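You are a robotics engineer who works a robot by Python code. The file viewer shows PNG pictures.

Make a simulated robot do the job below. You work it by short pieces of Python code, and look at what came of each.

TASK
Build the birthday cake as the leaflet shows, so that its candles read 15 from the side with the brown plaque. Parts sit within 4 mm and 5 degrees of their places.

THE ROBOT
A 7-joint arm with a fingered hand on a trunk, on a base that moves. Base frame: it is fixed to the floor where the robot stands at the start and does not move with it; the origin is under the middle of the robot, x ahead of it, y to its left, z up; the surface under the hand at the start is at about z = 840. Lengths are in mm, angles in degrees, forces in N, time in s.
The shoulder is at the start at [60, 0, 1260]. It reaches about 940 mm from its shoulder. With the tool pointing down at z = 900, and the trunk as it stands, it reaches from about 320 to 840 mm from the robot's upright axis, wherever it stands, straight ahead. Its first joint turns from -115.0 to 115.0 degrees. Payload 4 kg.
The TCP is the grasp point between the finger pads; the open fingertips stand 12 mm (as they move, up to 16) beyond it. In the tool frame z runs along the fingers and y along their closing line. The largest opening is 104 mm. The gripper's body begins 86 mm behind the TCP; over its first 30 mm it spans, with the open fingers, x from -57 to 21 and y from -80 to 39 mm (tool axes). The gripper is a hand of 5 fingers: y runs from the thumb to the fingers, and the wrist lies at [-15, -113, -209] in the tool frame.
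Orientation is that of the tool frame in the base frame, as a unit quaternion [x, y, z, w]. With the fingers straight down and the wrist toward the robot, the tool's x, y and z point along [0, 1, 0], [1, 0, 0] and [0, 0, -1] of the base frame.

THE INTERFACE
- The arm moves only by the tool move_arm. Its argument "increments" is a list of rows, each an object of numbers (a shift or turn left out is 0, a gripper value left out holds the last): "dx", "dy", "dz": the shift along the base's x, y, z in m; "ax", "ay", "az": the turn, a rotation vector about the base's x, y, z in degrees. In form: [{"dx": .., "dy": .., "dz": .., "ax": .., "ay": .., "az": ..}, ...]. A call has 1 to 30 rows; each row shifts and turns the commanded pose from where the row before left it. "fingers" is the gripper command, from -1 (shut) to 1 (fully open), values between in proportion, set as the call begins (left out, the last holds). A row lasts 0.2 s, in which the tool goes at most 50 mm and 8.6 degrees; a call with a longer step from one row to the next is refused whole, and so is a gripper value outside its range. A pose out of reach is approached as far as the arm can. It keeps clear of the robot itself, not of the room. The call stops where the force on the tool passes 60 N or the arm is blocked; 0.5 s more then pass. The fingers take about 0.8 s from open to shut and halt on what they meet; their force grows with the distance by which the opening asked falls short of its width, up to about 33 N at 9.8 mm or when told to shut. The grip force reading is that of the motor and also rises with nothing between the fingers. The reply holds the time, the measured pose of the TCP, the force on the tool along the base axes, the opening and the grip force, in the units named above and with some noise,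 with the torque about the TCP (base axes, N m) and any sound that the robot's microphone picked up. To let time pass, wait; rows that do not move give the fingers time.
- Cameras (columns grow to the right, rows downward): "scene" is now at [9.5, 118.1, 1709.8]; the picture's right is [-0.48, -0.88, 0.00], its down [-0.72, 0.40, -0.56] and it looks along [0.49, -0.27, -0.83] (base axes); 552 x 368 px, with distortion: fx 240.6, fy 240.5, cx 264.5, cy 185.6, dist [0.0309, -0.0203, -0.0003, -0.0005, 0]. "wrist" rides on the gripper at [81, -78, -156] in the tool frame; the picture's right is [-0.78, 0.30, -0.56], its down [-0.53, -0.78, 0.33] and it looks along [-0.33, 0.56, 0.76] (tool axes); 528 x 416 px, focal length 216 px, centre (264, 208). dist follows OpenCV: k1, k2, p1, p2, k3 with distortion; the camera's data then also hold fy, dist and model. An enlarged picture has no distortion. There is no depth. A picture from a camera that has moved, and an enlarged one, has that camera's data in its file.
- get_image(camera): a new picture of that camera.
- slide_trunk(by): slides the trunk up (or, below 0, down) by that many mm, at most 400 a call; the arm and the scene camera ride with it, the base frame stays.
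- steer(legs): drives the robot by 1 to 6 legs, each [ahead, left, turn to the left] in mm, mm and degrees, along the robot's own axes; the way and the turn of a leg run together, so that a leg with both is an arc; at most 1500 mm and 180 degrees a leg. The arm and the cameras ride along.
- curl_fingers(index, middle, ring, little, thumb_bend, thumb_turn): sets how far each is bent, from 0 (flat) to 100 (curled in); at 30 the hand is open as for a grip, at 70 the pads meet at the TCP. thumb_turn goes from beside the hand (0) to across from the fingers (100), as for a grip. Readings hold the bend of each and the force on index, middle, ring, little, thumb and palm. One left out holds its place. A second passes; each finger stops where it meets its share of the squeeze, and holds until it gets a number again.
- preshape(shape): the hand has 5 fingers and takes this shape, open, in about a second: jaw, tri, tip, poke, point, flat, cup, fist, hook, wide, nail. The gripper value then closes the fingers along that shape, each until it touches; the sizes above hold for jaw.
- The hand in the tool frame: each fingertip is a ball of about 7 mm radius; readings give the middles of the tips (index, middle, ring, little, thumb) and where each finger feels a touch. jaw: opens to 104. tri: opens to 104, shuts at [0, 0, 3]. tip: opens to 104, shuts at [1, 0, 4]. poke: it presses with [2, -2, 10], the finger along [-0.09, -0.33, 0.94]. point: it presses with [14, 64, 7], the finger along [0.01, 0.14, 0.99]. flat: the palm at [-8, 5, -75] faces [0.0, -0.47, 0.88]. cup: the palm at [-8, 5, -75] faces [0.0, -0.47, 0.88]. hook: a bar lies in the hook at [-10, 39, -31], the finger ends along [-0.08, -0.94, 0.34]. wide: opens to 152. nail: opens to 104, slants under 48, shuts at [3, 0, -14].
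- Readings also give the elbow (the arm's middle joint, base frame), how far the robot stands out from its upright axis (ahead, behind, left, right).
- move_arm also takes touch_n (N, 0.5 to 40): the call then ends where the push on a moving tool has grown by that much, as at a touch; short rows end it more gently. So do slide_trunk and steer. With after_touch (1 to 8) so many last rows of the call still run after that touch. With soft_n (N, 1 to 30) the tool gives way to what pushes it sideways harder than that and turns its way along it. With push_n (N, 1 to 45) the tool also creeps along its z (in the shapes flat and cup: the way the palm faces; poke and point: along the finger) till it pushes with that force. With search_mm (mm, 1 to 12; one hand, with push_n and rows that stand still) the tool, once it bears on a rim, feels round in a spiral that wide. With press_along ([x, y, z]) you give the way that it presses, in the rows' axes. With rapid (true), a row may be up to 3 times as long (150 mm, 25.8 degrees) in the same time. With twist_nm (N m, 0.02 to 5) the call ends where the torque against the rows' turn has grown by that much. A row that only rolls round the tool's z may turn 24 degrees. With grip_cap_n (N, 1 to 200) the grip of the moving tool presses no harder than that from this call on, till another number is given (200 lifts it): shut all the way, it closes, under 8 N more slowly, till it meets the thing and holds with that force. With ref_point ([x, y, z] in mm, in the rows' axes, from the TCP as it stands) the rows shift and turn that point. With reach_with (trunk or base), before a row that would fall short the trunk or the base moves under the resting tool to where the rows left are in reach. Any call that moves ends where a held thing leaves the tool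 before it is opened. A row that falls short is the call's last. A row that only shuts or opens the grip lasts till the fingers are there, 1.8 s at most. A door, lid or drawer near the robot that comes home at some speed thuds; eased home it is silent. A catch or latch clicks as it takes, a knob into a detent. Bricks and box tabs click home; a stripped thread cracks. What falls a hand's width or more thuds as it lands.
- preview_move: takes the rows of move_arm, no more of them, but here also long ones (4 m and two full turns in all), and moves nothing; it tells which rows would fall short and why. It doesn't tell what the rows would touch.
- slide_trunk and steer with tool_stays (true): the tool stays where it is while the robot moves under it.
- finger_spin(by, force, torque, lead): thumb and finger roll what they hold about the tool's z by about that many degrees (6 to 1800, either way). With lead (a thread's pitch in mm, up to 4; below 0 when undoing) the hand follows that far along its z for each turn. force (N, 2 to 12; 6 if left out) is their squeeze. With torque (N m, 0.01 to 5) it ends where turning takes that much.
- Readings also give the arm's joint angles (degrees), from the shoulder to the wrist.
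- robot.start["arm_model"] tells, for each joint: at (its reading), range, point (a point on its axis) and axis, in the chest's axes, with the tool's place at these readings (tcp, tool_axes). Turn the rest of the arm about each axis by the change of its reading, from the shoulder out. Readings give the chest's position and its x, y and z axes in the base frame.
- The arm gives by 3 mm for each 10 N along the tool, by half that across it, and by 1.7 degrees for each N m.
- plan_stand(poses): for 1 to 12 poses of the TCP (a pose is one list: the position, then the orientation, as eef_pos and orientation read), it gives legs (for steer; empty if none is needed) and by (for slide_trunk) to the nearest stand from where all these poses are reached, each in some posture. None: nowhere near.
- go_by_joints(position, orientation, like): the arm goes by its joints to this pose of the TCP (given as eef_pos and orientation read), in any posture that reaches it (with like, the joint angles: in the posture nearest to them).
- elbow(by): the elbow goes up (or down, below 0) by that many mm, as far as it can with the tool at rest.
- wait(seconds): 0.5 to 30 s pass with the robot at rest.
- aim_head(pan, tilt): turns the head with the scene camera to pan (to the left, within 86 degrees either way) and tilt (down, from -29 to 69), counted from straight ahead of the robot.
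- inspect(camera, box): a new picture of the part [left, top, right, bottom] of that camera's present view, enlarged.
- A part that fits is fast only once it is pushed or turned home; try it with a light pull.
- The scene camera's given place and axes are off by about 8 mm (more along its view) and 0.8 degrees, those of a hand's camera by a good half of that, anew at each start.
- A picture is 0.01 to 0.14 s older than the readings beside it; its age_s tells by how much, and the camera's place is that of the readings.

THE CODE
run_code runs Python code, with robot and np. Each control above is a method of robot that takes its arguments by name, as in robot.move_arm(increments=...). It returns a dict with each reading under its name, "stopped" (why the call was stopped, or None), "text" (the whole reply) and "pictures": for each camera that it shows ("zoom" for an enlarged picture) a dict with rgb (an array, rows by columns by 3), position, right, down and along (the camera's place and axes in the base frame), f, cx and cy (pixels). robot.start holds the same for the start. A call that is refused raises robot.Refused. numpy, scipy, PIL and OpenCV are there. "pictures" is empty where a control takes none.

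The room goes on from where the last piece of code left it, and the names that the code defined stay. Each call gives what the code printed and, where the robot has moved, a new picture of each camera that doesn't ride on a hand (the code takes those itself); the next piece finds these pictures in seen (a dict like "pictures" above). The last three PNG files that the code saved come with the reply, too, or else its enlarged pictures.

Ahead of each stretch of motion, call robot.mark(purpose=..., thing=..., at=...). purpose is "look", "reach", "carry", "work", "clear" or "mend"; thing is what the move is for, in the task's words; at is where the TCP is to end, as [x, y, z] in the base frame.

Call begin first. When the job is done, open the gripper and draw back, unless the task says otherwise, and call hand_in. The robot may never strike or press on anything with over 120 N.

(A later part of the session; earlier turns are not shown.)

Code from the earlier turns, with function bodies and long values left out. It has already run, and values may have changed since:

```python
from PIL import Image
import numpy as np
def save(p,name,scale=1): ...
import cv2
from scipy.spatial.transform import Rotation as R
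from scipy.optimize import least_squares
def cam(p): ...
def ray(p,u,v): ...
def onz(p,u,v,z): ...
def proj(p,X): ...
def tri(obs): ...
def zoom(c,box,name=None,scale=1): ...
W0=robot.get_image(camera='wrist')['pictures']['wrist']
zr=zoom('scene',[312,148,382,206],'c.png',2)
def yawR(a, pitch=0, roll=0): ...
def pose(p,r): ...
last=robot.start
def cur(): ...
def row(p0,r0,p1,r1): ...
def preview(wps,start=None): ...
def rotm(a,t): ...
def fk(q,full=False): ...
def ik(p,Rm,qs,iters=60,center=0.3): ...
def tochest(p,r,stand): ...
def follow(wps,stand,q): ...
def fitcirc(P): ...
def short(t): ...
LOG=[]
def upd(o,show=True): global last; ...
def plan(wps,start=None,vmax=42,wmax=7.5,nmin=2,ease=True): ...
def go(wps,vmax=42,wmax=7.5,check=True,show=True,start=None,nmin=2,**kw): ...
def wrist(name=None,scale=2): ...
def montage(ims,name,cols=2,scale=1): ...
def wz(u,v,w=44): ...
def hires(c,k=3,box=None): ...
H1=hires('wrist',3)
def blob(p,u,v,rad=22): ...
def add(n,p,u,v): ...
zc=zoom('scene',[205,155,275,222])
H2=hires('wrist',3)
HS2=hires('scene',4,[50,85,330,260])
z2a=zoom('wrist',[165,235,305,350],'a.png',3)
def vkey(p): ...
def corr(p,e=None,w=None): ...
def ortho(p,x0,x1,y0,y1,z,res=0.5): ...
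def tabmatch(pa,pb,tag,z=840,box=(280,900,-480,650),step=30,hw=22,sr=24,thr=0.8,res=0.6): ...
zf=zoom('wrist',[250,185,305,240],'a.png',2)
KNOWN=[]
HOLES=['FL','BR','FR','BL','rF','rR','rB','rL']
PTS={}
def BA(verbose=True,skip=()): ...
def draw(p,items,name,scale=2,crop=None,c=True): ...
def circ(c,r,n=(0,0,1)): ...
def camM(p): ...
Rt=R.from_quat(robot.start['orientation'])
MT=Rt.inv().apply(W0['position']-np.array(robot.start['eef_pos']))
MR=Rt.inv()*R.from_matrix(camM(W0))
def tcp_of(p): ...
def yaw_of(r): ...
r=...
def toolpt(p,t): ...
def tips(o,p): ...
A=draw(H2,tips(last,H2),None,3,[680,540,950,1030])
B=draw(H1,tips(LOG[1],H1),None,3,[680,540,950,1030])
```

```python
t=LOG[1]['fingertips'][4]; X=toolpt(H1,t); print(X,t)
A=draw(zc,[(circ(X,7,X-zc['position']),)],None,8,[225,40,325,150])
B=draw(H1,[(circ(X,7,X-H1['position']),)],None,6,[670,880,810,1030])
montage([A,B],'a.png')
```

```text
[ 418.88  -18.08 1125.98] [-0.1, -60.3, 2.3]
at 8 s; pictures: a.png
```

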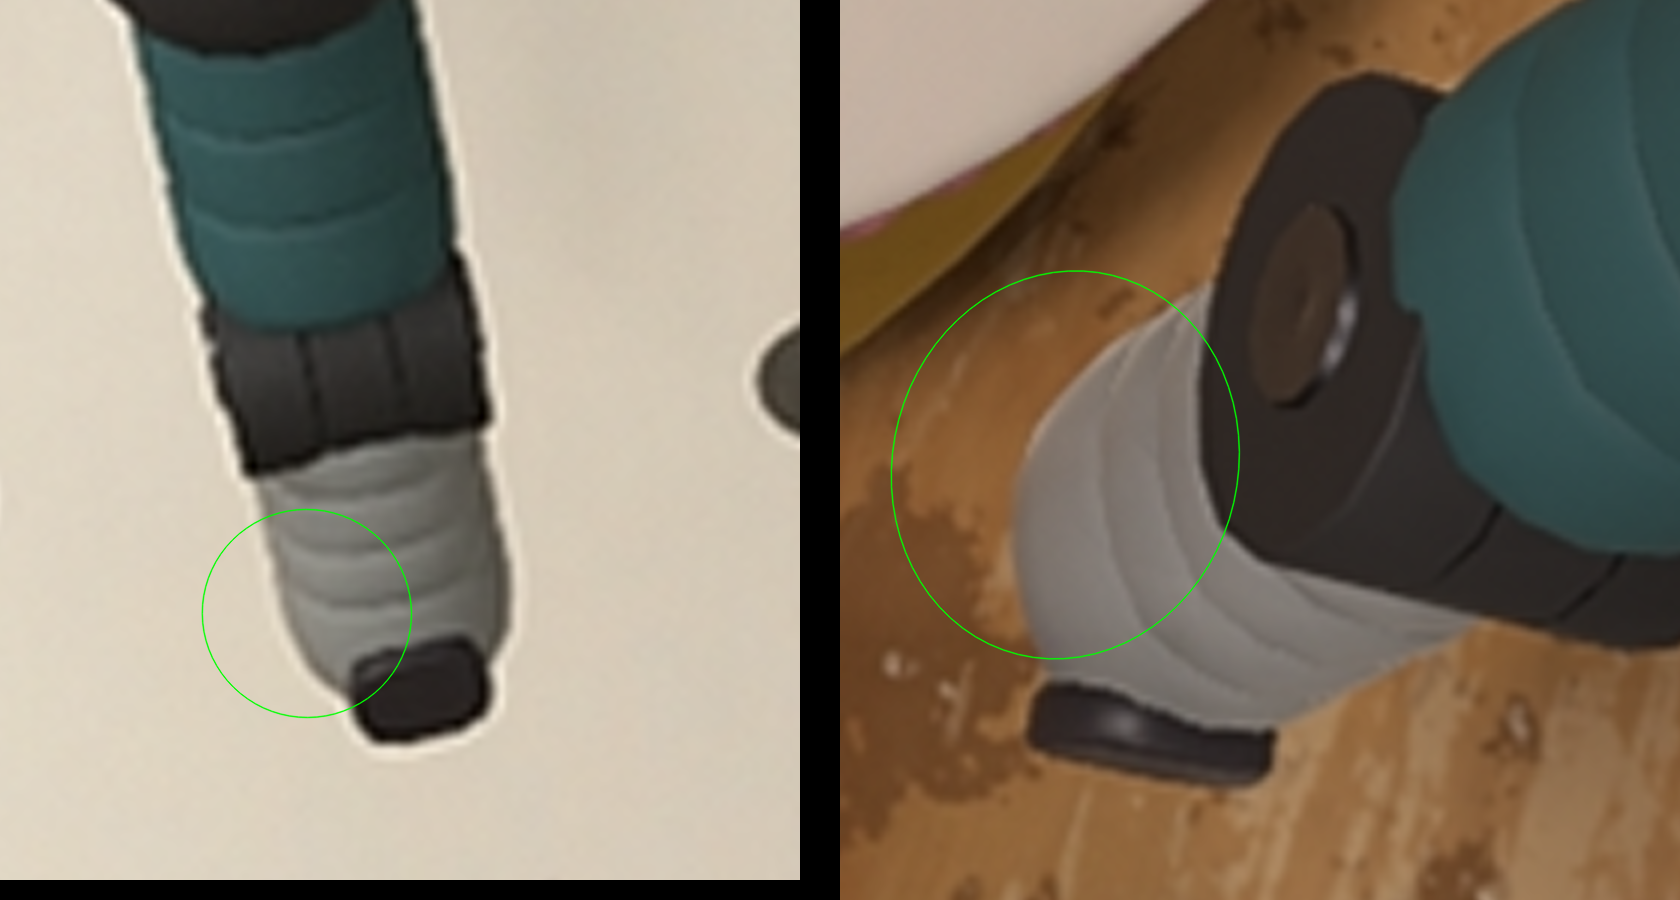

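```python
KNOWN.clear()
KNOWN.append((cam(zc),274.5,115,X,0.6))
KNOWN.append((cam(H1),(1200-840)/6+670,535/6+880,X,0.8))
KNOWN.append((cam(zf),393/2,460/2,toolpt(H2,last['fingertips'][0]),0.5))
KNOWN.append((cam(zf),595/2,586/2,toolpt(H2,last['fingertips'][1]),0.5))
BA()
A=draw(H2,tips(last,H2),None,3,[680,540,950,1030])
B=draw(H1,tips(LOG[1],H1),None,3,[680,540,950,1030]);
montage([A,B],'a.png')
```

```text
wrist [-5.42 -3.77 -3.04  0.18  0.11  0.24] +- [0.46 0.48 1.27 0.07 0.06 0.07]
scene [-0.69  3.6  -0.8  -0.21 -0.52 -0.01] +- [1.06 1.15 1.05 0.07 0.07 0.06]
table z 838.42 cake z 933.94 [1.3  1.22] median res 0.06
scene [   9.1  116.4 1709.9] [-0.05  0.08  0.02  0.   -0.    0.  ] 0.06
scene [   9.4  114.4 1709.8] [-0.03 -0.03  0.12  0.   -0.    0.  ] 0.1
scene [   9.5  118.1 1709.8] [ 0.07 -0.03 -0.15 -0.    0.   -0.  ] 0.24
wrist [ 409.1  403.5 1311.6] [-0.24  0.02  0.06 -0.   -0.06 -0.03] 0.04
wrist [ 431.7   61.5 1283.8] [ 0.36  0.04 -0.14 -0.01  0.08  0.02] 0.05
wrist [ 449.4 -284.6 1186.6] [-0.17 -0.1   0.05  0.02 -0.02  0.01] 0.05
FL [507.23  -2.21 933.94] +- [0.66 0.74 1.22] [0.03 0.05 0.03 0.03]
BR [ 559.33 -109.52  933.94] +- [0.64 0.84 1.22] [0.05 0.03 0.04 0.12]
FR [479.7  -81.88 933.94] +- [0.59 0.76 1.22] [0.05 0.02 0.03 0.06]
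BL [586.85 -29.85 933.94] +- [0.74 0.82 1.22] [0.05 0.06 0.12]
rF [451.83 -27.61 933.94] +- [0.6  0.71 1.22] [0.03 0.1  0.02 0.01]
rR [ 505.14 -137.48  933.94] +- [0.58 0.82 1.22] [0.04 0.05 0.04 0.09]
rB [614.81 -84.17 933.94] +- [0.72 0.89 1.22] [0.05 0.05 0.08]
rL [561.48  25.66 933.94] +- [0.75 0.78 1.22] [0.01 0.07 0.06]
sL [608.56 203.75 910.68] +- [0.93 0.78 1.33] [0.05 0.05 0.02 0.14]
sR [607.04 161.69 910.73] +- [0.9  0.79 1.33] [0.02 0.1  0.01 0.05]
ro1 [ 387.9  -361.23  893.41] +- [0.46 0.97 1.39] [0.35 0.71 0.07]
ro2 [ 363.81 -425.19  893.96] +- [0.47 1.06 1.39] [0.02 0.09 0.02]
ro3 [ 339.16 -489.55  893.27] +- [0.53 1.32 1.47] [0.07 0.17]
ro4 [ 315.06 -553.53  892.71] +- [0.57 1.42 1.48] [0.14 0.33]
rkA [ 381.11 -334.    867.62] +- [0.47 0.93 1.4 ] [0.04 0.08 0.06]
rkA0 [ 381.15 -334.24  843.34] +- [0.48 0.95 1.44] [0.19 0.5  0.17]
cbA [ 299.31 -362.16  865.54] +- [0.5  0.92 1.4 ] [0.08 0.51 0.14]
cbB [ 325.37 -372.37  864.98] +- [0.49 0.96 1.41] [0.27 0.23 0.26]
cbC [ 250.   -492.64  866.68] +- [0.58 1.27 1.51] [0.12 0.27]
cbD [ 275.33 -503.22  865.78] +- [0.57 1.16 1.44] [0.11 0.41 0.07]
wick5 [ 301.29 -396.57  936.4 ] +- [0.49 0.95 1.31] [0.12 0.38 0.07]
wick1 [ 272.63 -471.6   936.66] +- [0.54 1.06 1.32] [0.09 0.15 0.05]
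pin1 [ 446.23 -383.71  977.2 ] +- [0.47 1.12 1.59] [0.11 0.24]
pin2 [ 421.83 -447.31  978.09] +- [0.45 1.24 1.49] [0.03 0.06]
rkB [ 471.19 -368.51  867.12] +- [0.54 1.09 1.77] [0. 0.]
cbA0 [ 299.51 -361.73  843.93] +- [0.52 0.95 1.46] [0.25 0.41 1.02]
cbB0 [ 325.12 -372.31  842.38] +- [0.53 1.   1.51] [0.15 0.15]
known [0.81 0.84 0.13 0.85]
at 8 s; pictures: a.png
```

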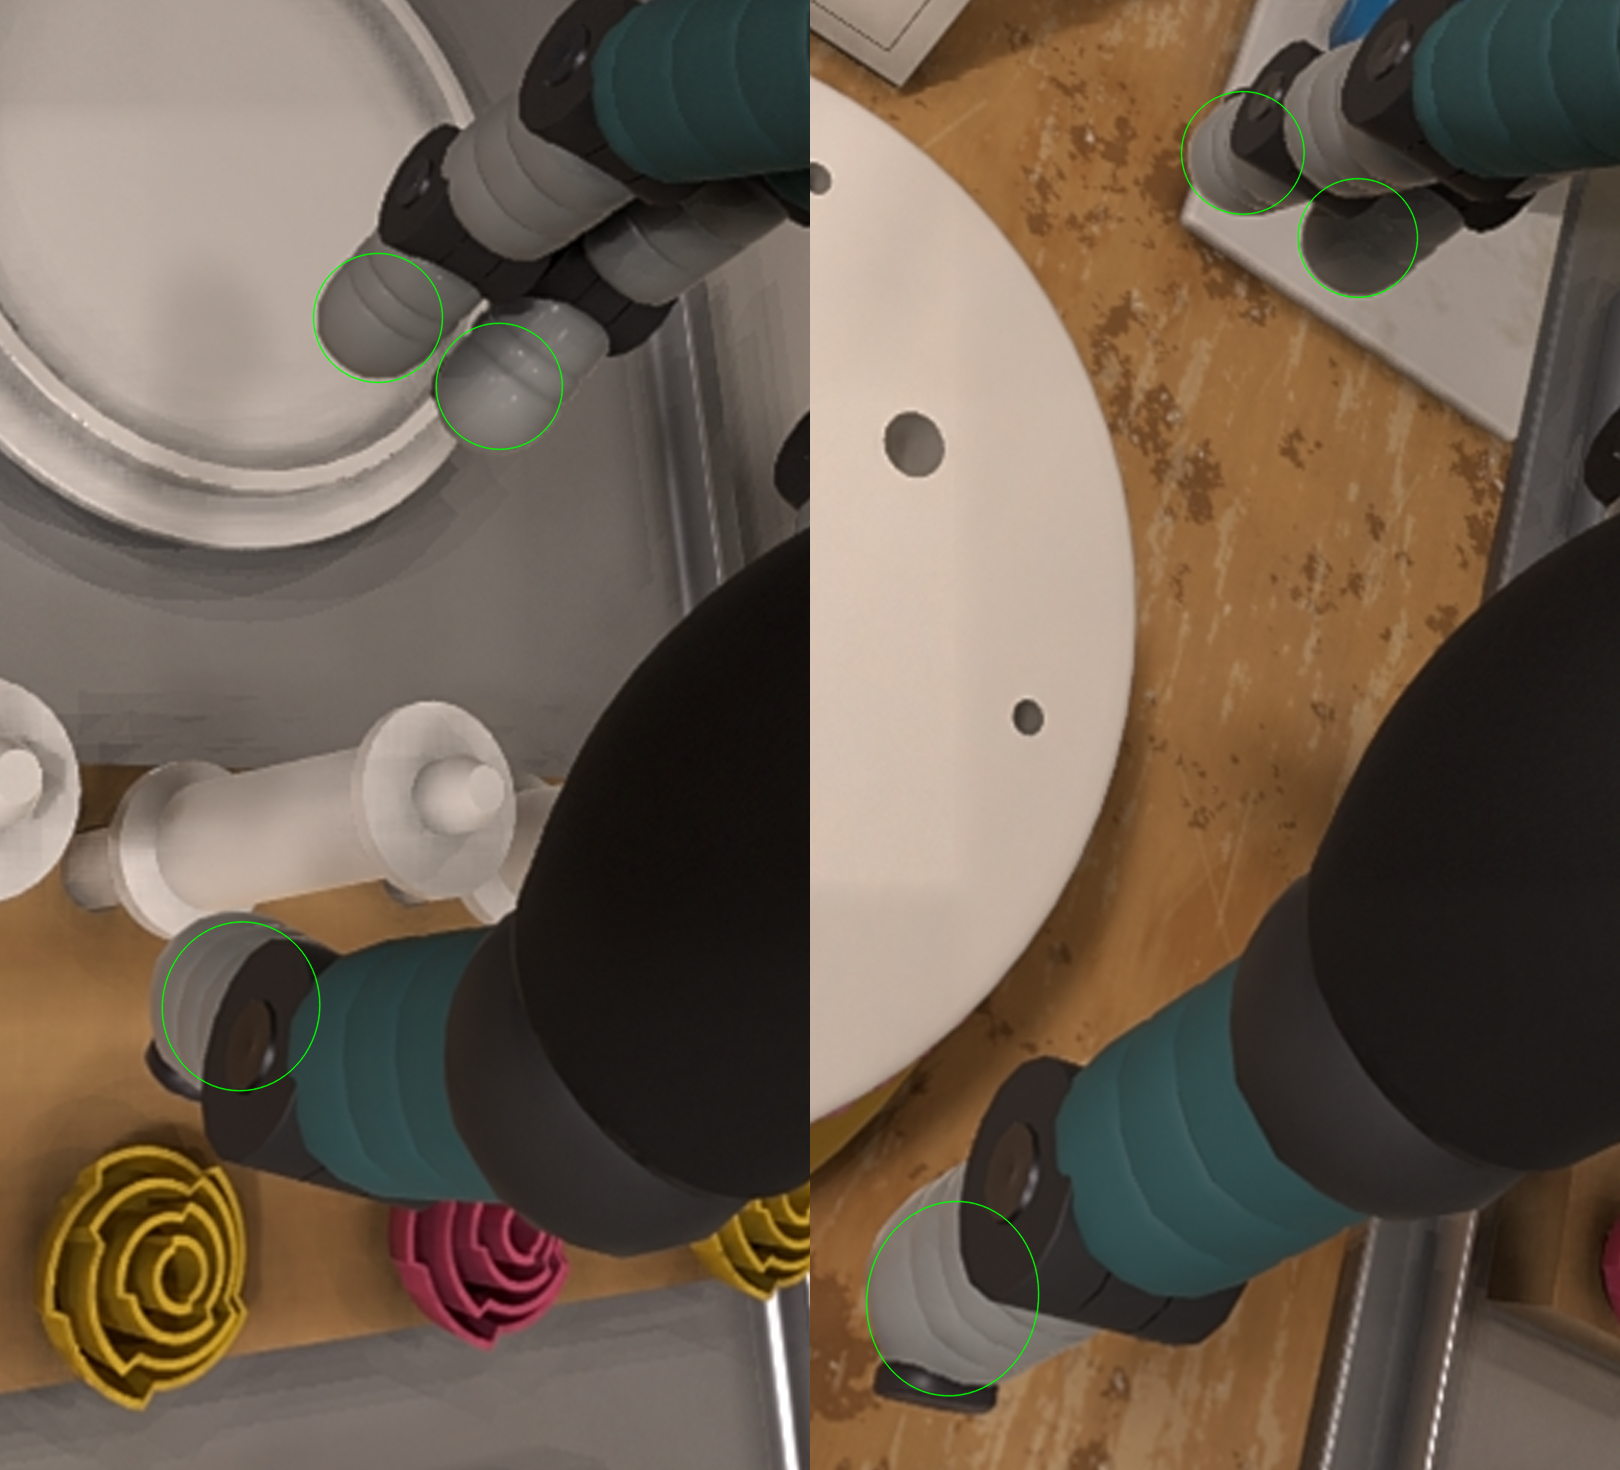

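```python
c2=corr(z2a)
def circ_on_axis(p,uvs,xy,z0):
    def f(x): return [np.linalg.norm(onz(p,u,v,x[0])[:2]-xy)-x[1] for u,v in uvs]
    s=least_squares(f,[z0,10]); return s.x,np.round(s.fun,2)
cap=[(u/3,v/3) for u,v in [(552,360),(677,218),(798,355),(665,493),(585,260),(765,260),(760,450),(580,445)]]
fl=[(u/3,v/3) for u,v in [(327,425),(425,549),(450,305),(360,345),(352,510),(500,528)]]
sh=[(u/3,v/3) for u,v in [(373,425),(400,360),(385,470),(425,503)]]
print('cap',circ_on_axis(c2,cap,PTS['pin1'][:2],965))
print('flange',circ_on_axis(c2,fl,PTS['pin1'][:2],900))
print('shaft',circ_on_axis(c2,sh,PTS['pin1'][:2],900))
cr=corr(zr)
H=[onz(cr,u/2,v/2,867.3) for u,v in [(194,333),(390,310),(585,288),(777,266)]];print(H)
print([onz(cr,u/2,v/2,977.5) for u,v in [(256,117),(470,94),(683,70),(893,47)]])
def pillar(top,ax=(0,0,1)):
    ax=np.array(ax,float);ax/=np.linalg.norm(ax);top=np.array(top,float)
    return [(circ(top-ax*d,r,ax),) for d,r in PM]
PM=[(0,3),(10,5.5),(10,14),(13,14),(80,10),(83,14),(86,14),(110,6)]
draw(z2a,pillar(PTS['pin1'])+pillar(PTS['pin2']),'a.png',3,[80,50,480,220])
draw(zr,pillar(PTS['pin1'])+pillar(PTS['pin2']),'b.png',5,[60,20,280,190]);
```

```text
cap (array([967.14,  13.15]), array([-0.1 , -0.07,  0.05,  0.14, -0.04,  0.14, -0.25,  0.13]))
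flange (array([900.95,  14.06]), array([-0.15,  0.24, -0.21, -0.21,  0.17,  0.16]))
shaft (array([904.66,   9.76]), array([-0.04, -0.07,  0.03,  0.08]))
[array([ 445.64, -383.75,  867.3 ]), array([ 421.47, -447.71,  867.3 ]), array([ 396.91, -511.7 ,  867.3 ]), array([ 372.61, -575.38,  867.3 ])]
[array([ 446.79, -383.48,  977.5 ]), array([ 422.32, -447.11,  977.5 ]), array([ 398.07, -511.37,  977.5 ]), array([ 373.71, -575.2 ,  977.5 ])]
at 8 s; pictures: a.png, b.png
```

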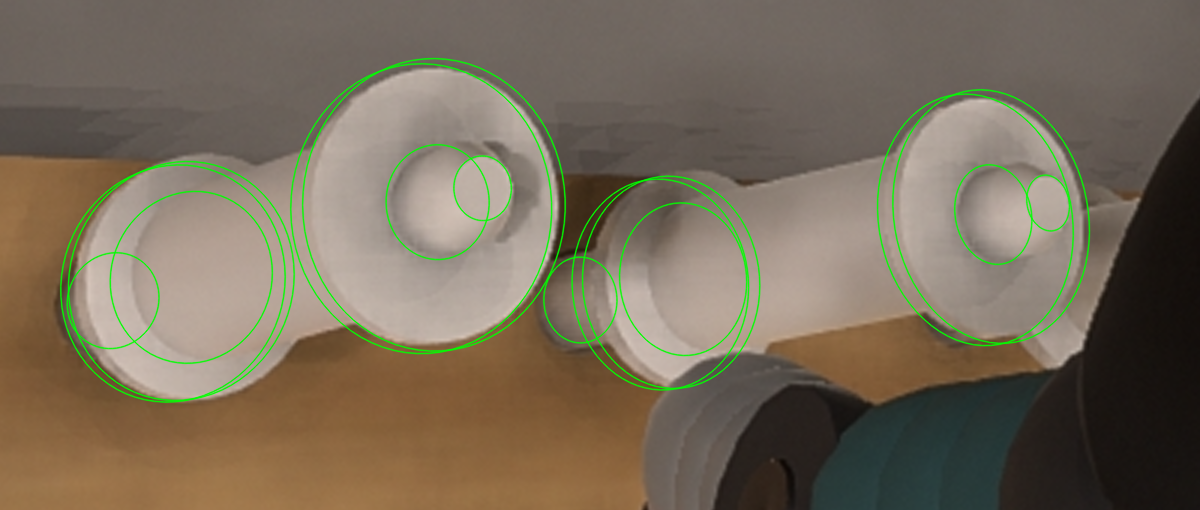

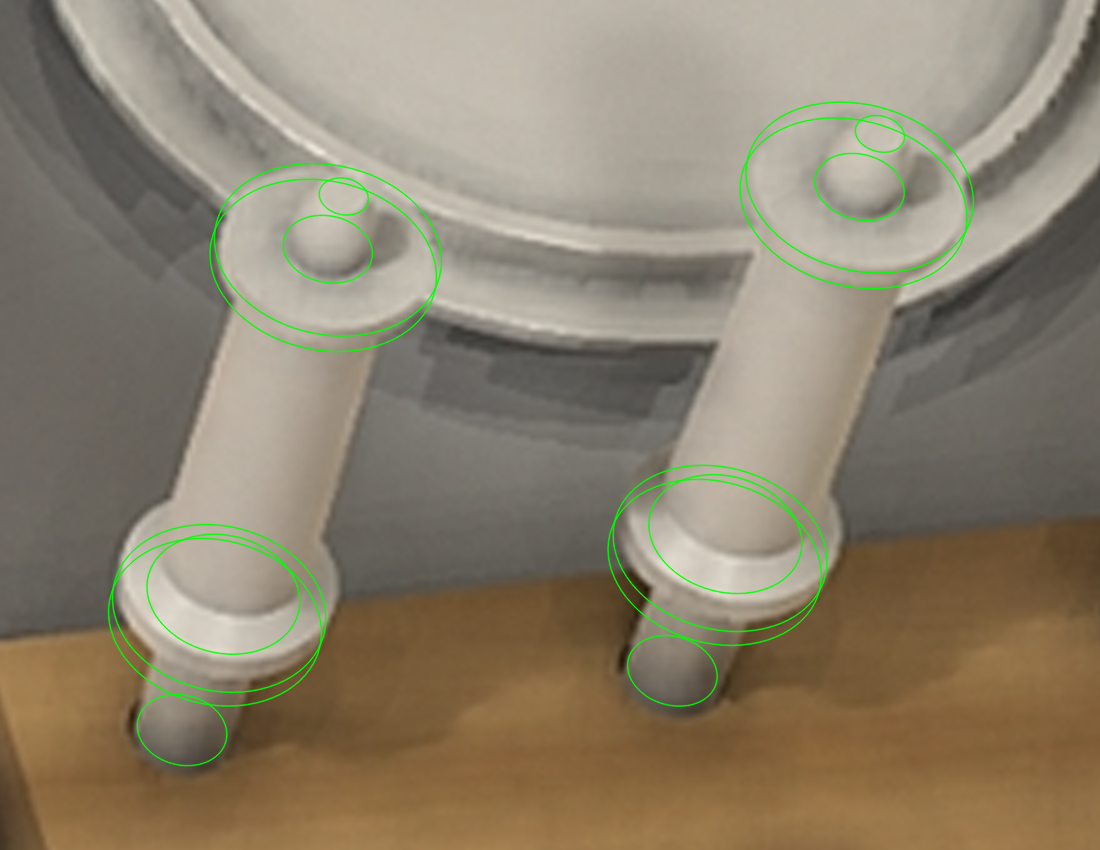

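```python
def now():
    return tcp_of(robot.get_image(camera='wrist')['pictures']['wrist'])
cur=now
def show_now():
    t,r=now(); print('now',t,'yaw %.2f'%yaw_of(r),'tilt',r.as_matrix()[:2,2]*57.3); return t,r
def wz(box,name=None,scale=2):
    p=zoom('wrist',box,name,scale); p['kind']='wrist'; return p
def sz(box,name=None,scale=2):
    p=zoom('scene',box,name,scale); p['kind']='scene'; return p
def w0():
    p=robot.get_image(camera='wrist')['pictures']['wrist']; p['kind']='wrist'; return p
GP=np.array([0.4,1.2,0])
Ra=yawR(-45); g=np.array([446.0,-383.8,947])-Ra.apply(GP)
robot.mark(purpose='reach',thing='pillar',at=[float(x) for x in g])
go([(g+[0,0,45],Ra),(g,Ra)],vmax=25)
show_now()
z3=wz([190,190,350,320]); draw(z3,pillar(PTS['pin1'])[:3]+tips(last,z3),'a.png',2.5);
```

```text
t 9.2 stop None pos [443.1, -381.3, 946.1] yaw -45.1 z-axis [ 0.  0. -1.] F [0.3, 0.3, 0.2] T [-0.01, 0.0, 0.01] w 56.6 gf 0.1 ff [0.0, 0.1, 0.0, 0.1, 0.0, 0.1] q [  28.   56.  -24.  102.  134.   20. -122.]
now [ 444.1  -381.65  946.85] yaw -45.07 tilt [0.11 0.13]
at 9 s; pictures: scene, a.png
```

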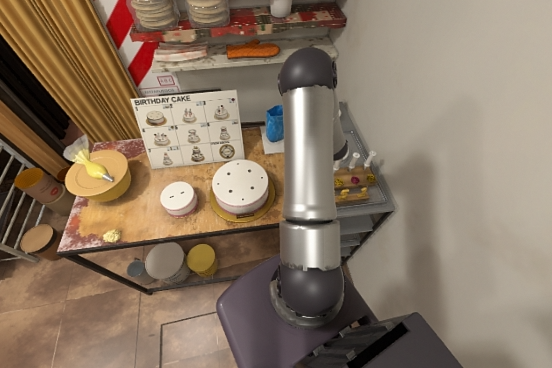

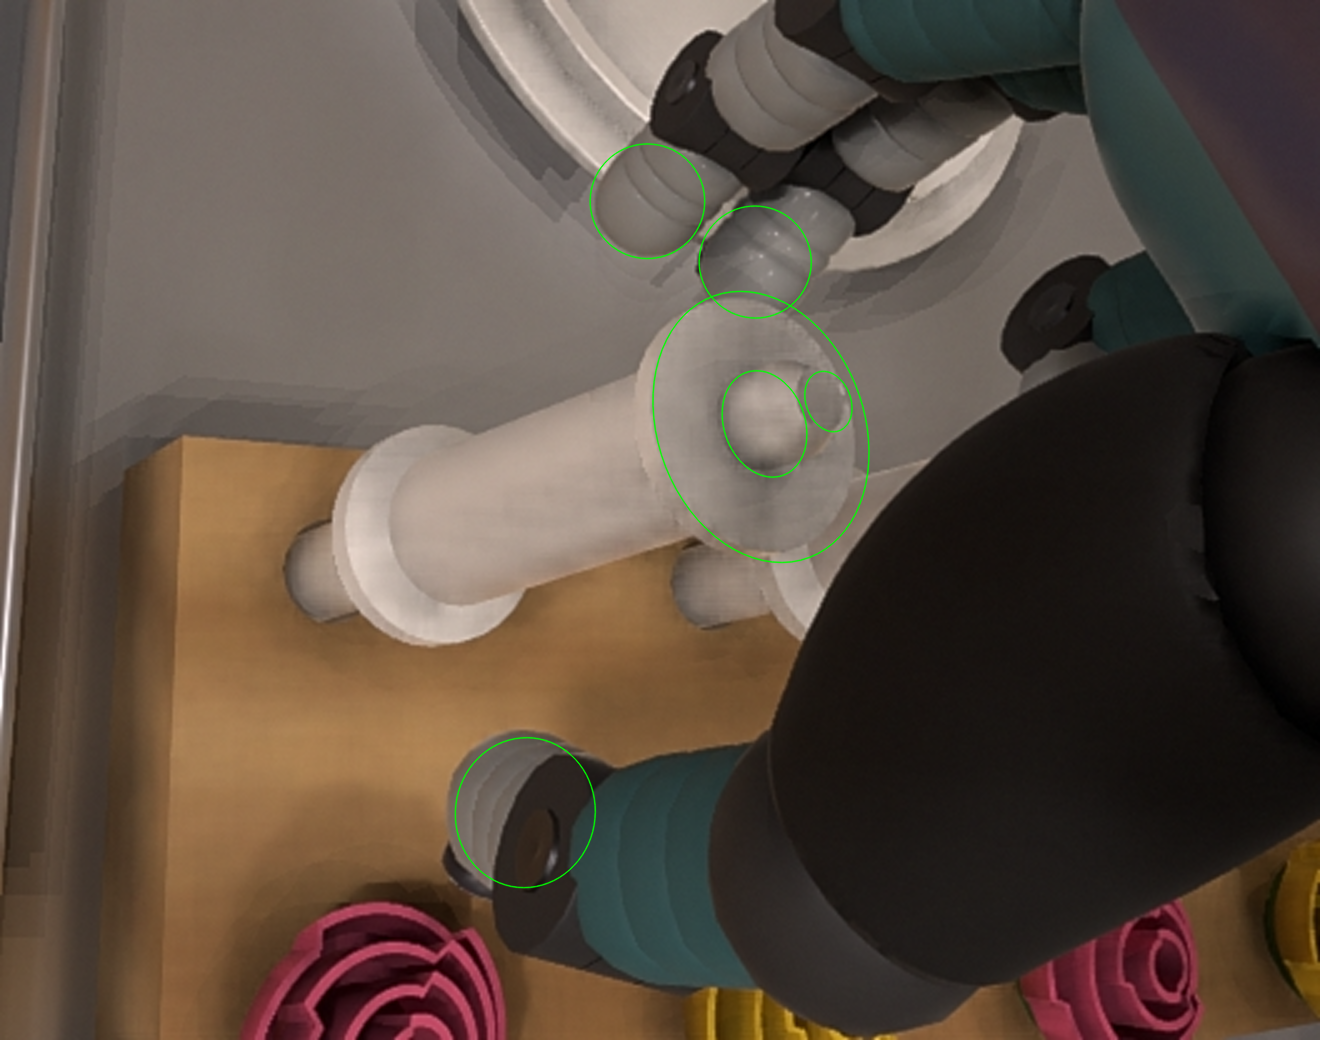

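```python
H3=hires('wrist',3)
robot.mark(purpose='reach',thing='pillar',at=[float(x) for x in g])
upd(robot.move_arm(increments=[dict(dx=0.0007,dy=-0.0013),dict(),dict(),dict()],fingers=-1,grip_cap_n=22))
print(last['text']); show_now()
z4=wz([190,190,350,320]); draw(z4,pillar(PTS['pin1'])[:3]+tips(last,z4),'a.png',2.5);
```

```text
t 10.5 stop None pos [442.4, -382.7, 946.7] yaw -45.1 z-axis [ 0.  0. -1.] F [0.5, -0.7, 0.2] T [-0.02, -0.01, 0.02] w 24.6 gf 0.2 ff [0.1, 0.0, 0.0, 0.0, 0.1, 0.0] q [  28.   56.  -24.  102.  134.   19. -122.]
time: 10.5
eef_pos: [442.4, -382.7, 946.7]
orientation: [0.924, 0.382, 0.002, -0.001]
ft_force: [0.5, -0.7, 0.2]
mean force: [0.09, -0.06, 0.12]
ft_torque: [-0.02, -0.01, 0.02]
gripper_width: 24.6
gripper_force: 0.2
shape: tri
bend: [61.0, 62.0, 95.0, 96.0, 59.0, 100.0]
finger forces: [0.1, 0.0, 0.0, 0.0, 0.1, 0.0]
fingertips: [[9.2, 17.1, 3.9], [-8.0, 17.0, 4.4], [-24.8, -7.2, -55.1], [-36.6, -7.4, -62.5], [-0.5, -22.3, 2.6]]
joint angles: [28.3, 55.6, -23.7, 102.2, 134.1, 19.4, -121.5]
elbow: [315.9, -138.7, 1458.4]
joints allow a turn about the tool's z of: [340.0, -170.0]
trunk travel left (down, up): [-840.0, 150.0]
robot x, y, heading: [2.6, 4.0, 0.0]
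stands out: [489.0, 276.0, 276.0, 443.0]
chest position: [1.3, 0.4, 1259.6]
chest axes: [[1.0, 0.0, -0.0014], [0.0, 1.0, 0.0005], [0.0014, -0.0005, 1.0]]
head pan, tilt: [-29.0, 55.8]
now [ 444.66 -383.38  946.53] yaw -45.22 tilt [0.13 0.19]
at 11 s; pictures: scene, a.png
```

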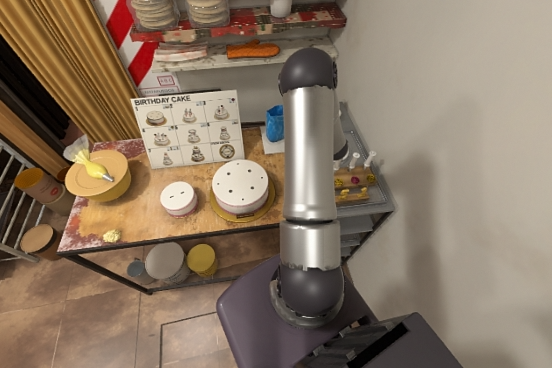

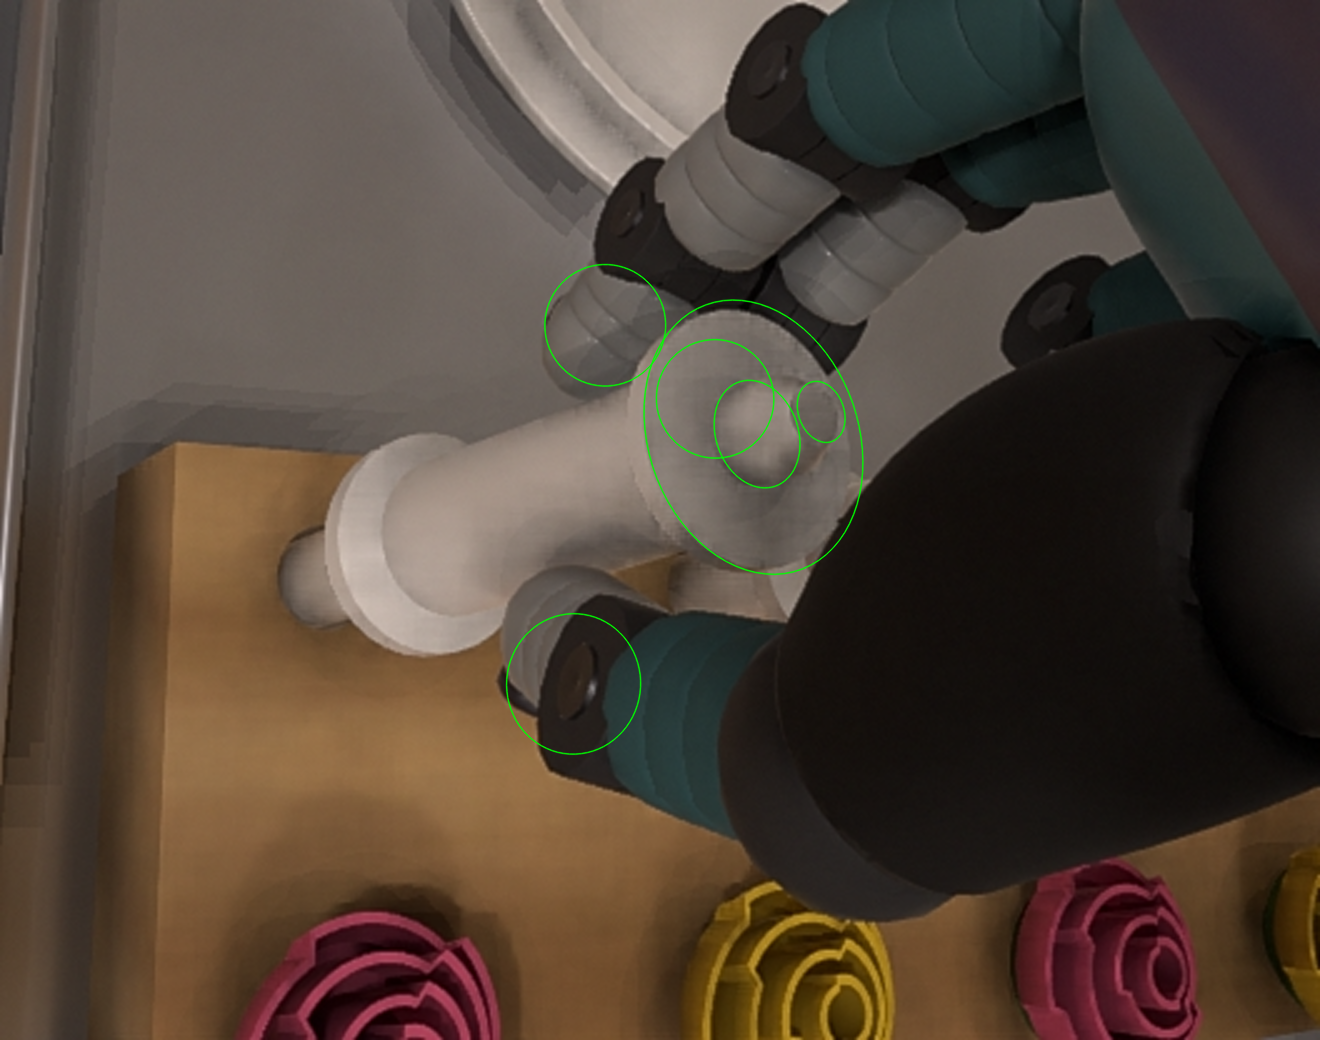

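```python
upd(robot.move_arm(increments=[dict()],fingers=-1))
print(last['text']); show_now()
z4=wz([190,190,350,320]); draw(z4,pillar(PTS['pin1'])[:3]+tips(last,z4),'a.png',2.5);
```

```text
t 11.6 stop None pos [445.2, -383.0, 945.7] yaw -45.1 z-axis [ 0.  0. -1.] F [0.8, 0.2, -0.5] T [-0.02, -0.03, 0.02] w 8.7 gf 15.7 ff [12.2, 8.7, 0.0, 0.0, 18.1, 0.0] q [  28.   56.  -24.  102.  134.   20. -122.]
    touch [[7.7, 9.0, 4.3], [-5.4, 4.9, 6.9], None, None, [2.7, -8.8, 3.7]]
time: 11.6
eef_pos: [445.2, -383.0, 945.7]
orientation: [0.924, 0.382, 0.001, 0.0]
ft_force: [0.8, 0.2, -0.5]
mean force: [0.39, -0.39, 0.34]
ft_torque: [-0.02, -0.03, 0.02]
gripper_width: 8.7
gripper_force: 15.7
shape: tri
bend: [66.0, 70.0, 97.0, 99.0, 65.0, 100.0]
finger forces: [12.2, 8.7, 0.0, 0.0, 18.1, 0.0]
fingertips: [[10.2, 12.5, 3.9], [-9.2, 8.2, 2.0], [-24.6, -7.1, -59.0], [-35.3, -8.2, -65.6], [-0.1, -13.5, 2.9]]
touch: [[7.7, 9.0, 4.3], [-5.4, 4.9, 6.9], -, -, [2.7, -8.8, 3.7]]
joint angles: [28.2, 55.8, -23.8, 102.1, 134.3, 19.5, -121.5]
elbow: [317.1, -139.1, 1458.5]
joints allow a turn about the tool's z of: [340.0, -170.0]
trunk travel left (down, up): [-840.0, 150.0]
robot x, y, heading: [2.6, 4.0, 0.0]
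stands out: [486.0, 276.0, 276.0, 444.0]
chest position: [1.3, 0.2, 1259.6]
chest axes: [[1.0, -0.0001, -0.0014], [0.0001, 1.0, 0.0007], [0.0014, -0.0007, 1.0]]
head pan, tilt: [-29.0, 55.8]
now [ 445.05 -384.05  946.52] yaw -45.22 tilt [0.16 0.09]
at 12 s; pictures: scene, a.png
```

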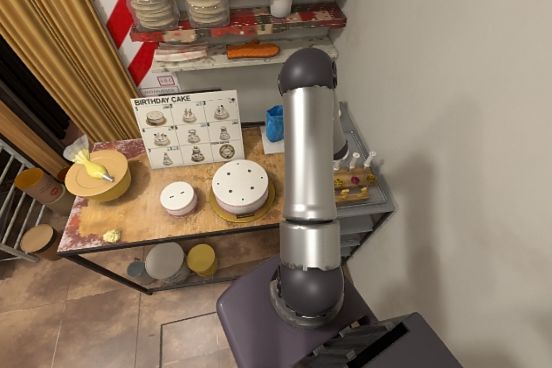

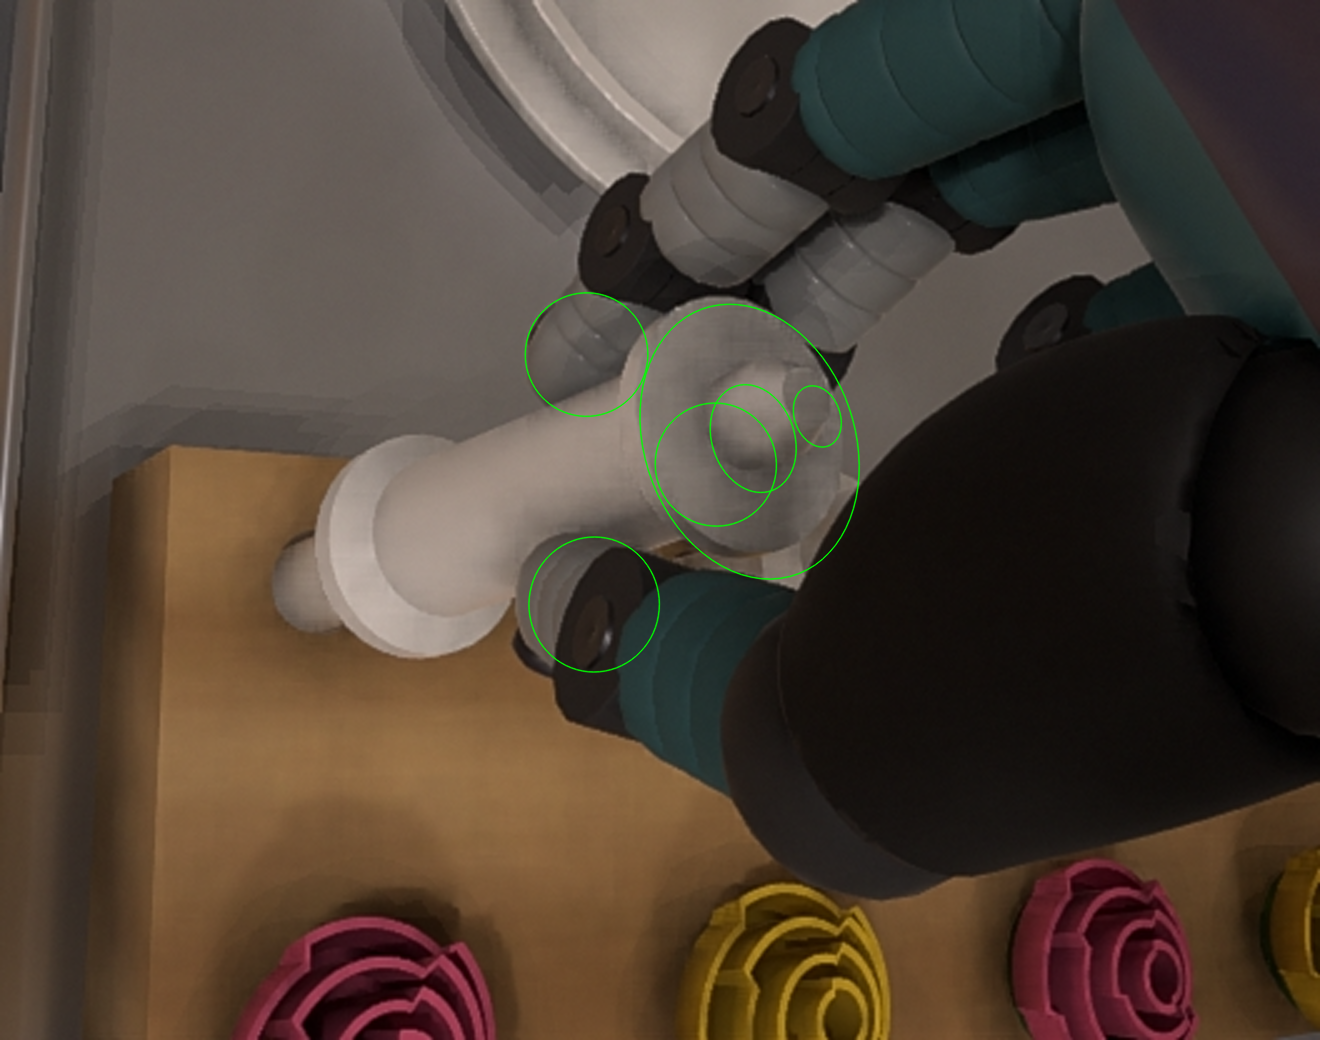

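```python
t0,r0=now()
Rb=yawR(-25); h=np.r_[PTS['BL'][:2],1053]-Rb.apply([1,1.5,0])
robot.mark(purpose='carry',thing='pillar',at=[float(h[0]),float(h[1]),983.])
go([(t0+[0,0,55],r0),([470,-320,1085],yawR(-42)),(h+[-8,-20,30],Rb),(h,Rb)])
show_now()
z5=wz([150,190,330,330],'a.png',2.5)
```

```text
t 15.8 stop None pos [584.3, -28.1, 1052.6] yaw -24.7 z-axis [-0.  0. -1.] F [0.3, -0.6, -0.5] T [0.02, 0.0, 0.01] w 4.1 gf 16.4 ff [12.7, 0.0, 0.0, 0.0, 13.6, 0.0] q [ -2.  36.  -1. 108. 100. -14. -79.]
    touch [[9.2, 10.3, 4.7], None, None, None, [1.5, -7.2, 2.5]]
now [ 584.07  -27.05 1051.68] yaw -24.80 tilt [-0.13  0.24]
at 16 s; pictures: scene, a.png
```

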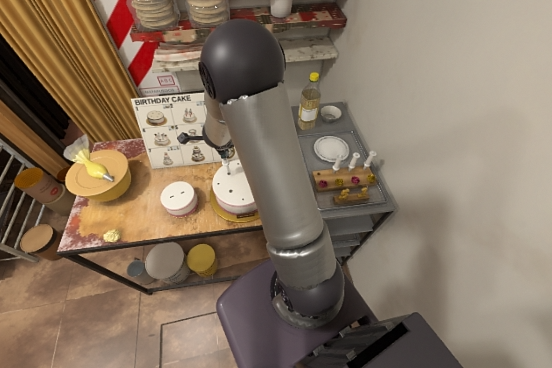

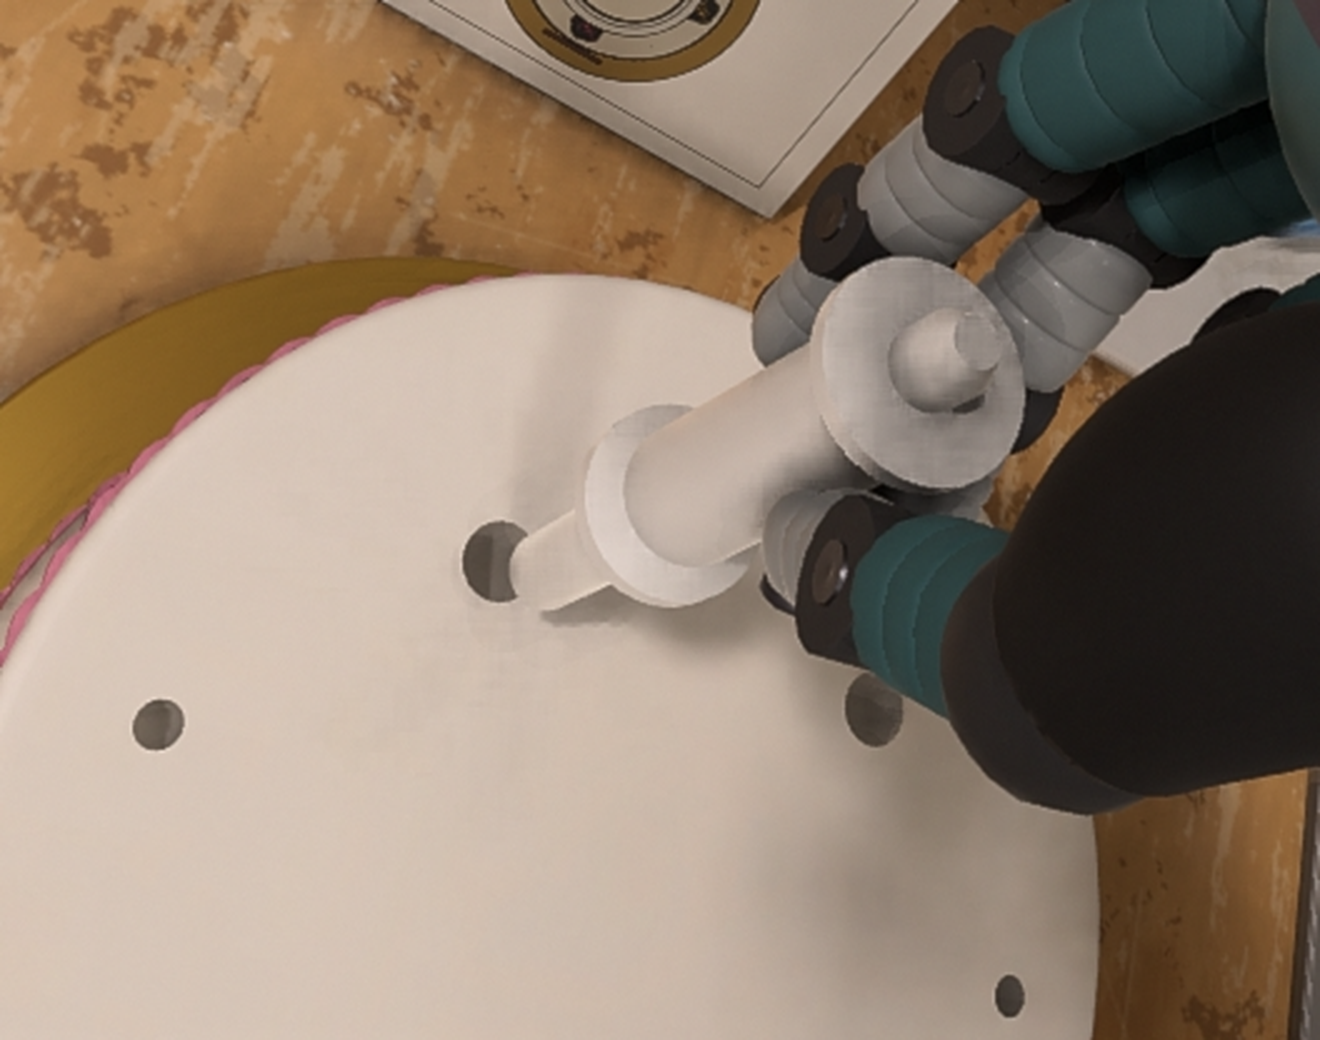

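```python
print(last['fingertips'],last['bend'])
H5=hires('wrist',3)
s5=sz([195,135,255,195],'b.png',2.5)
```

```text
[[9.9, 13.5, 5.9], [-8.6, -2.5, -1.0], [-24.8, -4.0, -66.0], [-37.2, -5.2, -71.7], [-0.9, -12.1, 3.2]] [64.0, 73.0, 100.0, 100.0, 67.0, 100.0]
at 16 s; pictures: b.png
```

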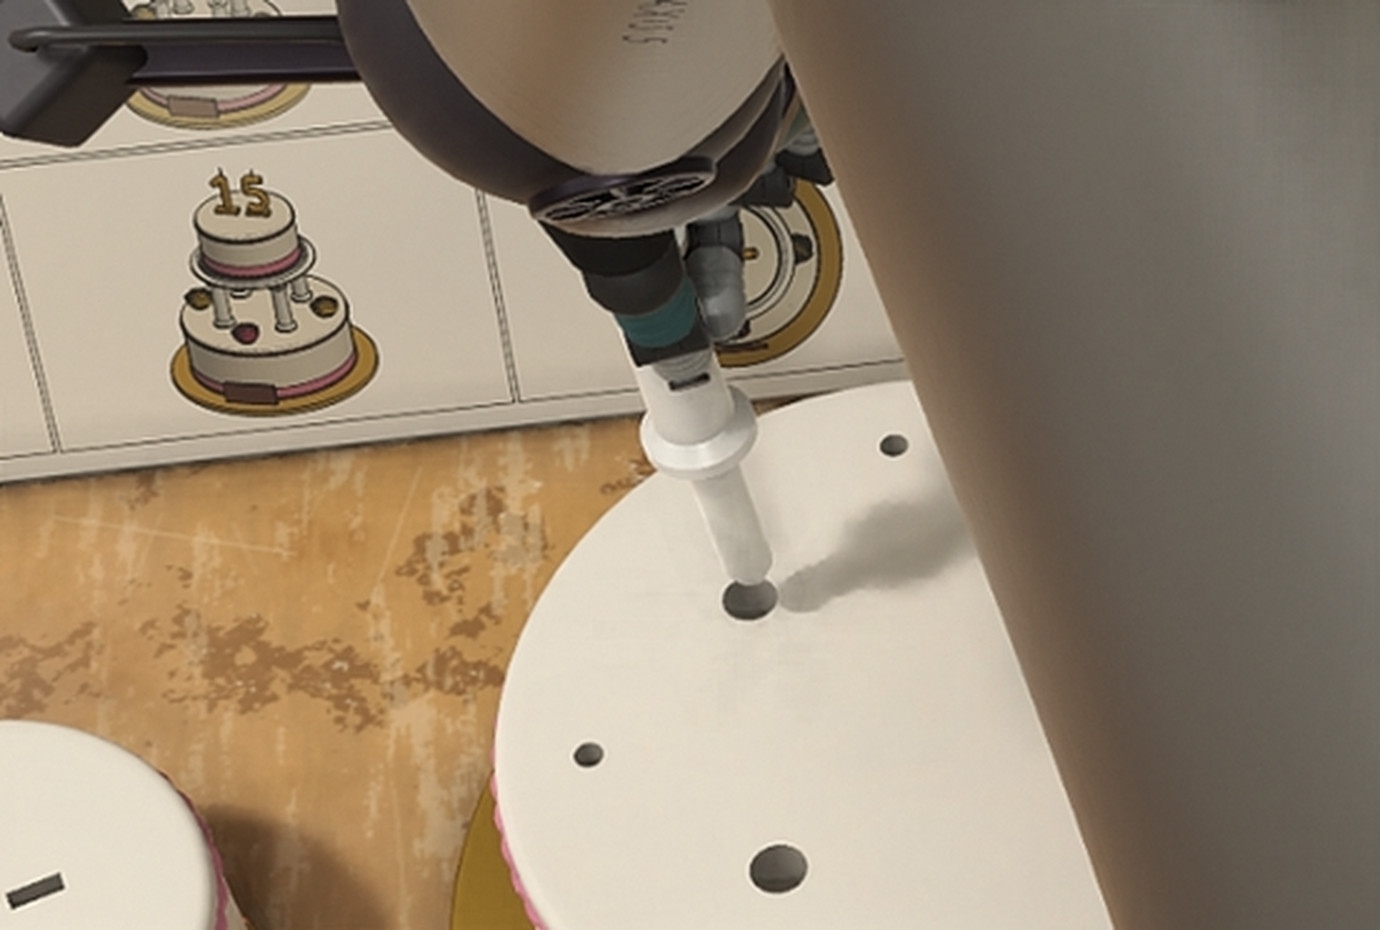

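```python
def addholes(p,names,rad=None):
    q=corr(p)
    for n in names:
        uv=proj(q,PTS[n])[0]; rr=(7 if n[0] in 'FB' else 3.5 if n[0]=='r' else 9)*q['f']/((PTS[n]-q['position'])@q['along'])
        c,_=blob(p,*uv,rr*1.5+5); print(n,(onz(q,*c,PTS[n][2])-PTS[n])[:2],end='; '); add(n,p,*c)
    print()
addholes(H5,['FL','FR','rF','rL','rR','sL','sR'][:5]); addholes(s5,['rB','rL','FL'])
tabmatch(HS2,H5,'s5'); tabmatch(H1,H5,'15'); tabmatch(H2,H3,'23'); tabmatch(HS2,s5,'ss5',step=15)
add('rkB',z3,184/2.5,436/2.5); add('pin1',z3,822/2.5,395/2.5)
BA(False)
for n in HOLES+['pin1']: print(n,PTS[n])
def raycirc(p,u,v,c,ax,r):
    o,d=ray(p,u,v); s=((c-o)@ax)/(d@ax); X=o+s*d; rad=X-c; n=np.linalg.norm(rad); e=rad/n
    tang=np.cross(ax,e); nn=np.cross(tang,d); nn/=np.linalg.norm(nn)
    return (n-r)*abs(e@nn)
def rayline(p,u,v,c,ax):
    o,d=ray(p,u,v); n=np.cross(d,ax); return abs((c-o)@n)/np.linalg.norm(n)
def axof(x): a=np.array([x[3],x[4],1.]); return a/np.linalg.norm(a)
def fitrev(items,x0,prior=None):
    def f(x):
        top=x[:3];ax=axof(x);r=[]
        for kind,p,sc,d,rad,uvs in items:
            for u,v in uvs:
                if kind=='c': r.append(raycirc(p,u/sc,v/sc,top-ax*d,ax,rad))
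                elif kind=='l': r.append(rayline(p,u/sc,v/sc,top,ax)-rad)
                else:
                    o,dd=ray(p,u/sc,v/sc); r+=list(np.cross(top-ax*d-o,dd))
        if prior is not None: r+=list(prior(x))
        return r
    s=least_squares(f,x0,x_scale=[1,1,1,.01,.01]); return s.x,s.fun
cw,cs=corr(z5),corr(s5); t,r=now()
x,res=fitrev([('p',cw,2.5,0,0,[(979,340)]),('c',cw,2.5,10,13.15,[(822,345),(905,257),(1024,400),(940,488),(965,275)]),
 ('c',cw,2.5,76.2,14.06,[(587,505),(668,606),(670,405),(610,435),(610,570),(725,590)]),('c',cw,2.5,72.5,9.76,[(624,490),(640,445),(650,550),(700,565)]),
 ('c',cs,2.5,77.5,14.06,[(640,428),(757,425)]),('l',cs,2.5,0,6.2,[(705,515),(730,567),(748,490),(772,555)])],np.r_[t+[0,0,30],0,0])
print(x,np.degrees(x[3:]),res)
PM=[(0,3),(10,5.2),(10,13.15),(13,13.15),(72.5,9.76),(76.2,14.06),(79,14.06),(125,6.2),(130,4.5)]
A=draw(z5,pillar(x[:3],axof(x)),None,3,[170,90,430,280]);B=draw(s5,pillar(x[:3],axof(x)),None,5,[230,130,350,260]);montage([A,B],'a.png')
```

```text
FL [0.06 0.43]; FR [0.16 0.84]; rF [0.31 0.53]; rL [-0.13  0.28]; rR [0.03 1.11]; 
rB [ 0.07 -0.1 ]; rL [-0.03 -0.04]; FL [-0.04 -0.03]; 
s5 31 [0.2 0.3]
15 26 [-0.12  0.17]
23 21 [0.32 1.44]
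ss5 49 [-0.01  0.07]
wrist [-4.9  -3.84 -3.17  0.16  0.09  0.22] +- [0.42 0.43 1.29 0.06 0.06 0.06]
scene [-0.25  3.06 -0.25 -0.24 -0.55 -0.03] +- [1.   1.08 1.03 0.07 0.07 0.06]
table z 838.86 cake z 934.23 [1.26 1.18] median res 0.06
FL [507.11  -2.25 934.24]
BR [ 559.19 -109.42  934.23]
FR [479.63 -81.82 934.23]
BL [586.67 -29.81 934.23]
rF [451.78 -27.66 934.23]
rR [ 505.04 -137.33  934.23]
rB [614.63 -84.08 934.23]
rL [561.3   25.61 934.24]
pin1 [ 446.34 -383.32  977.94]
[ 589.33  -19.34 1084.62    0.05    0.09] [3.13 4.95] [-0.38 -0.11 -0.03 -0.43 -0.32 -0.17 -0.17  0.08 -0.    0.46 -0.09 -0.21  0.38 -0.45  0.29  0.41  0.17 -0.28  0.62  0.29 -0.04 -1.2  -0.27 -0.24]
at 16 s; pictures: a.png
```

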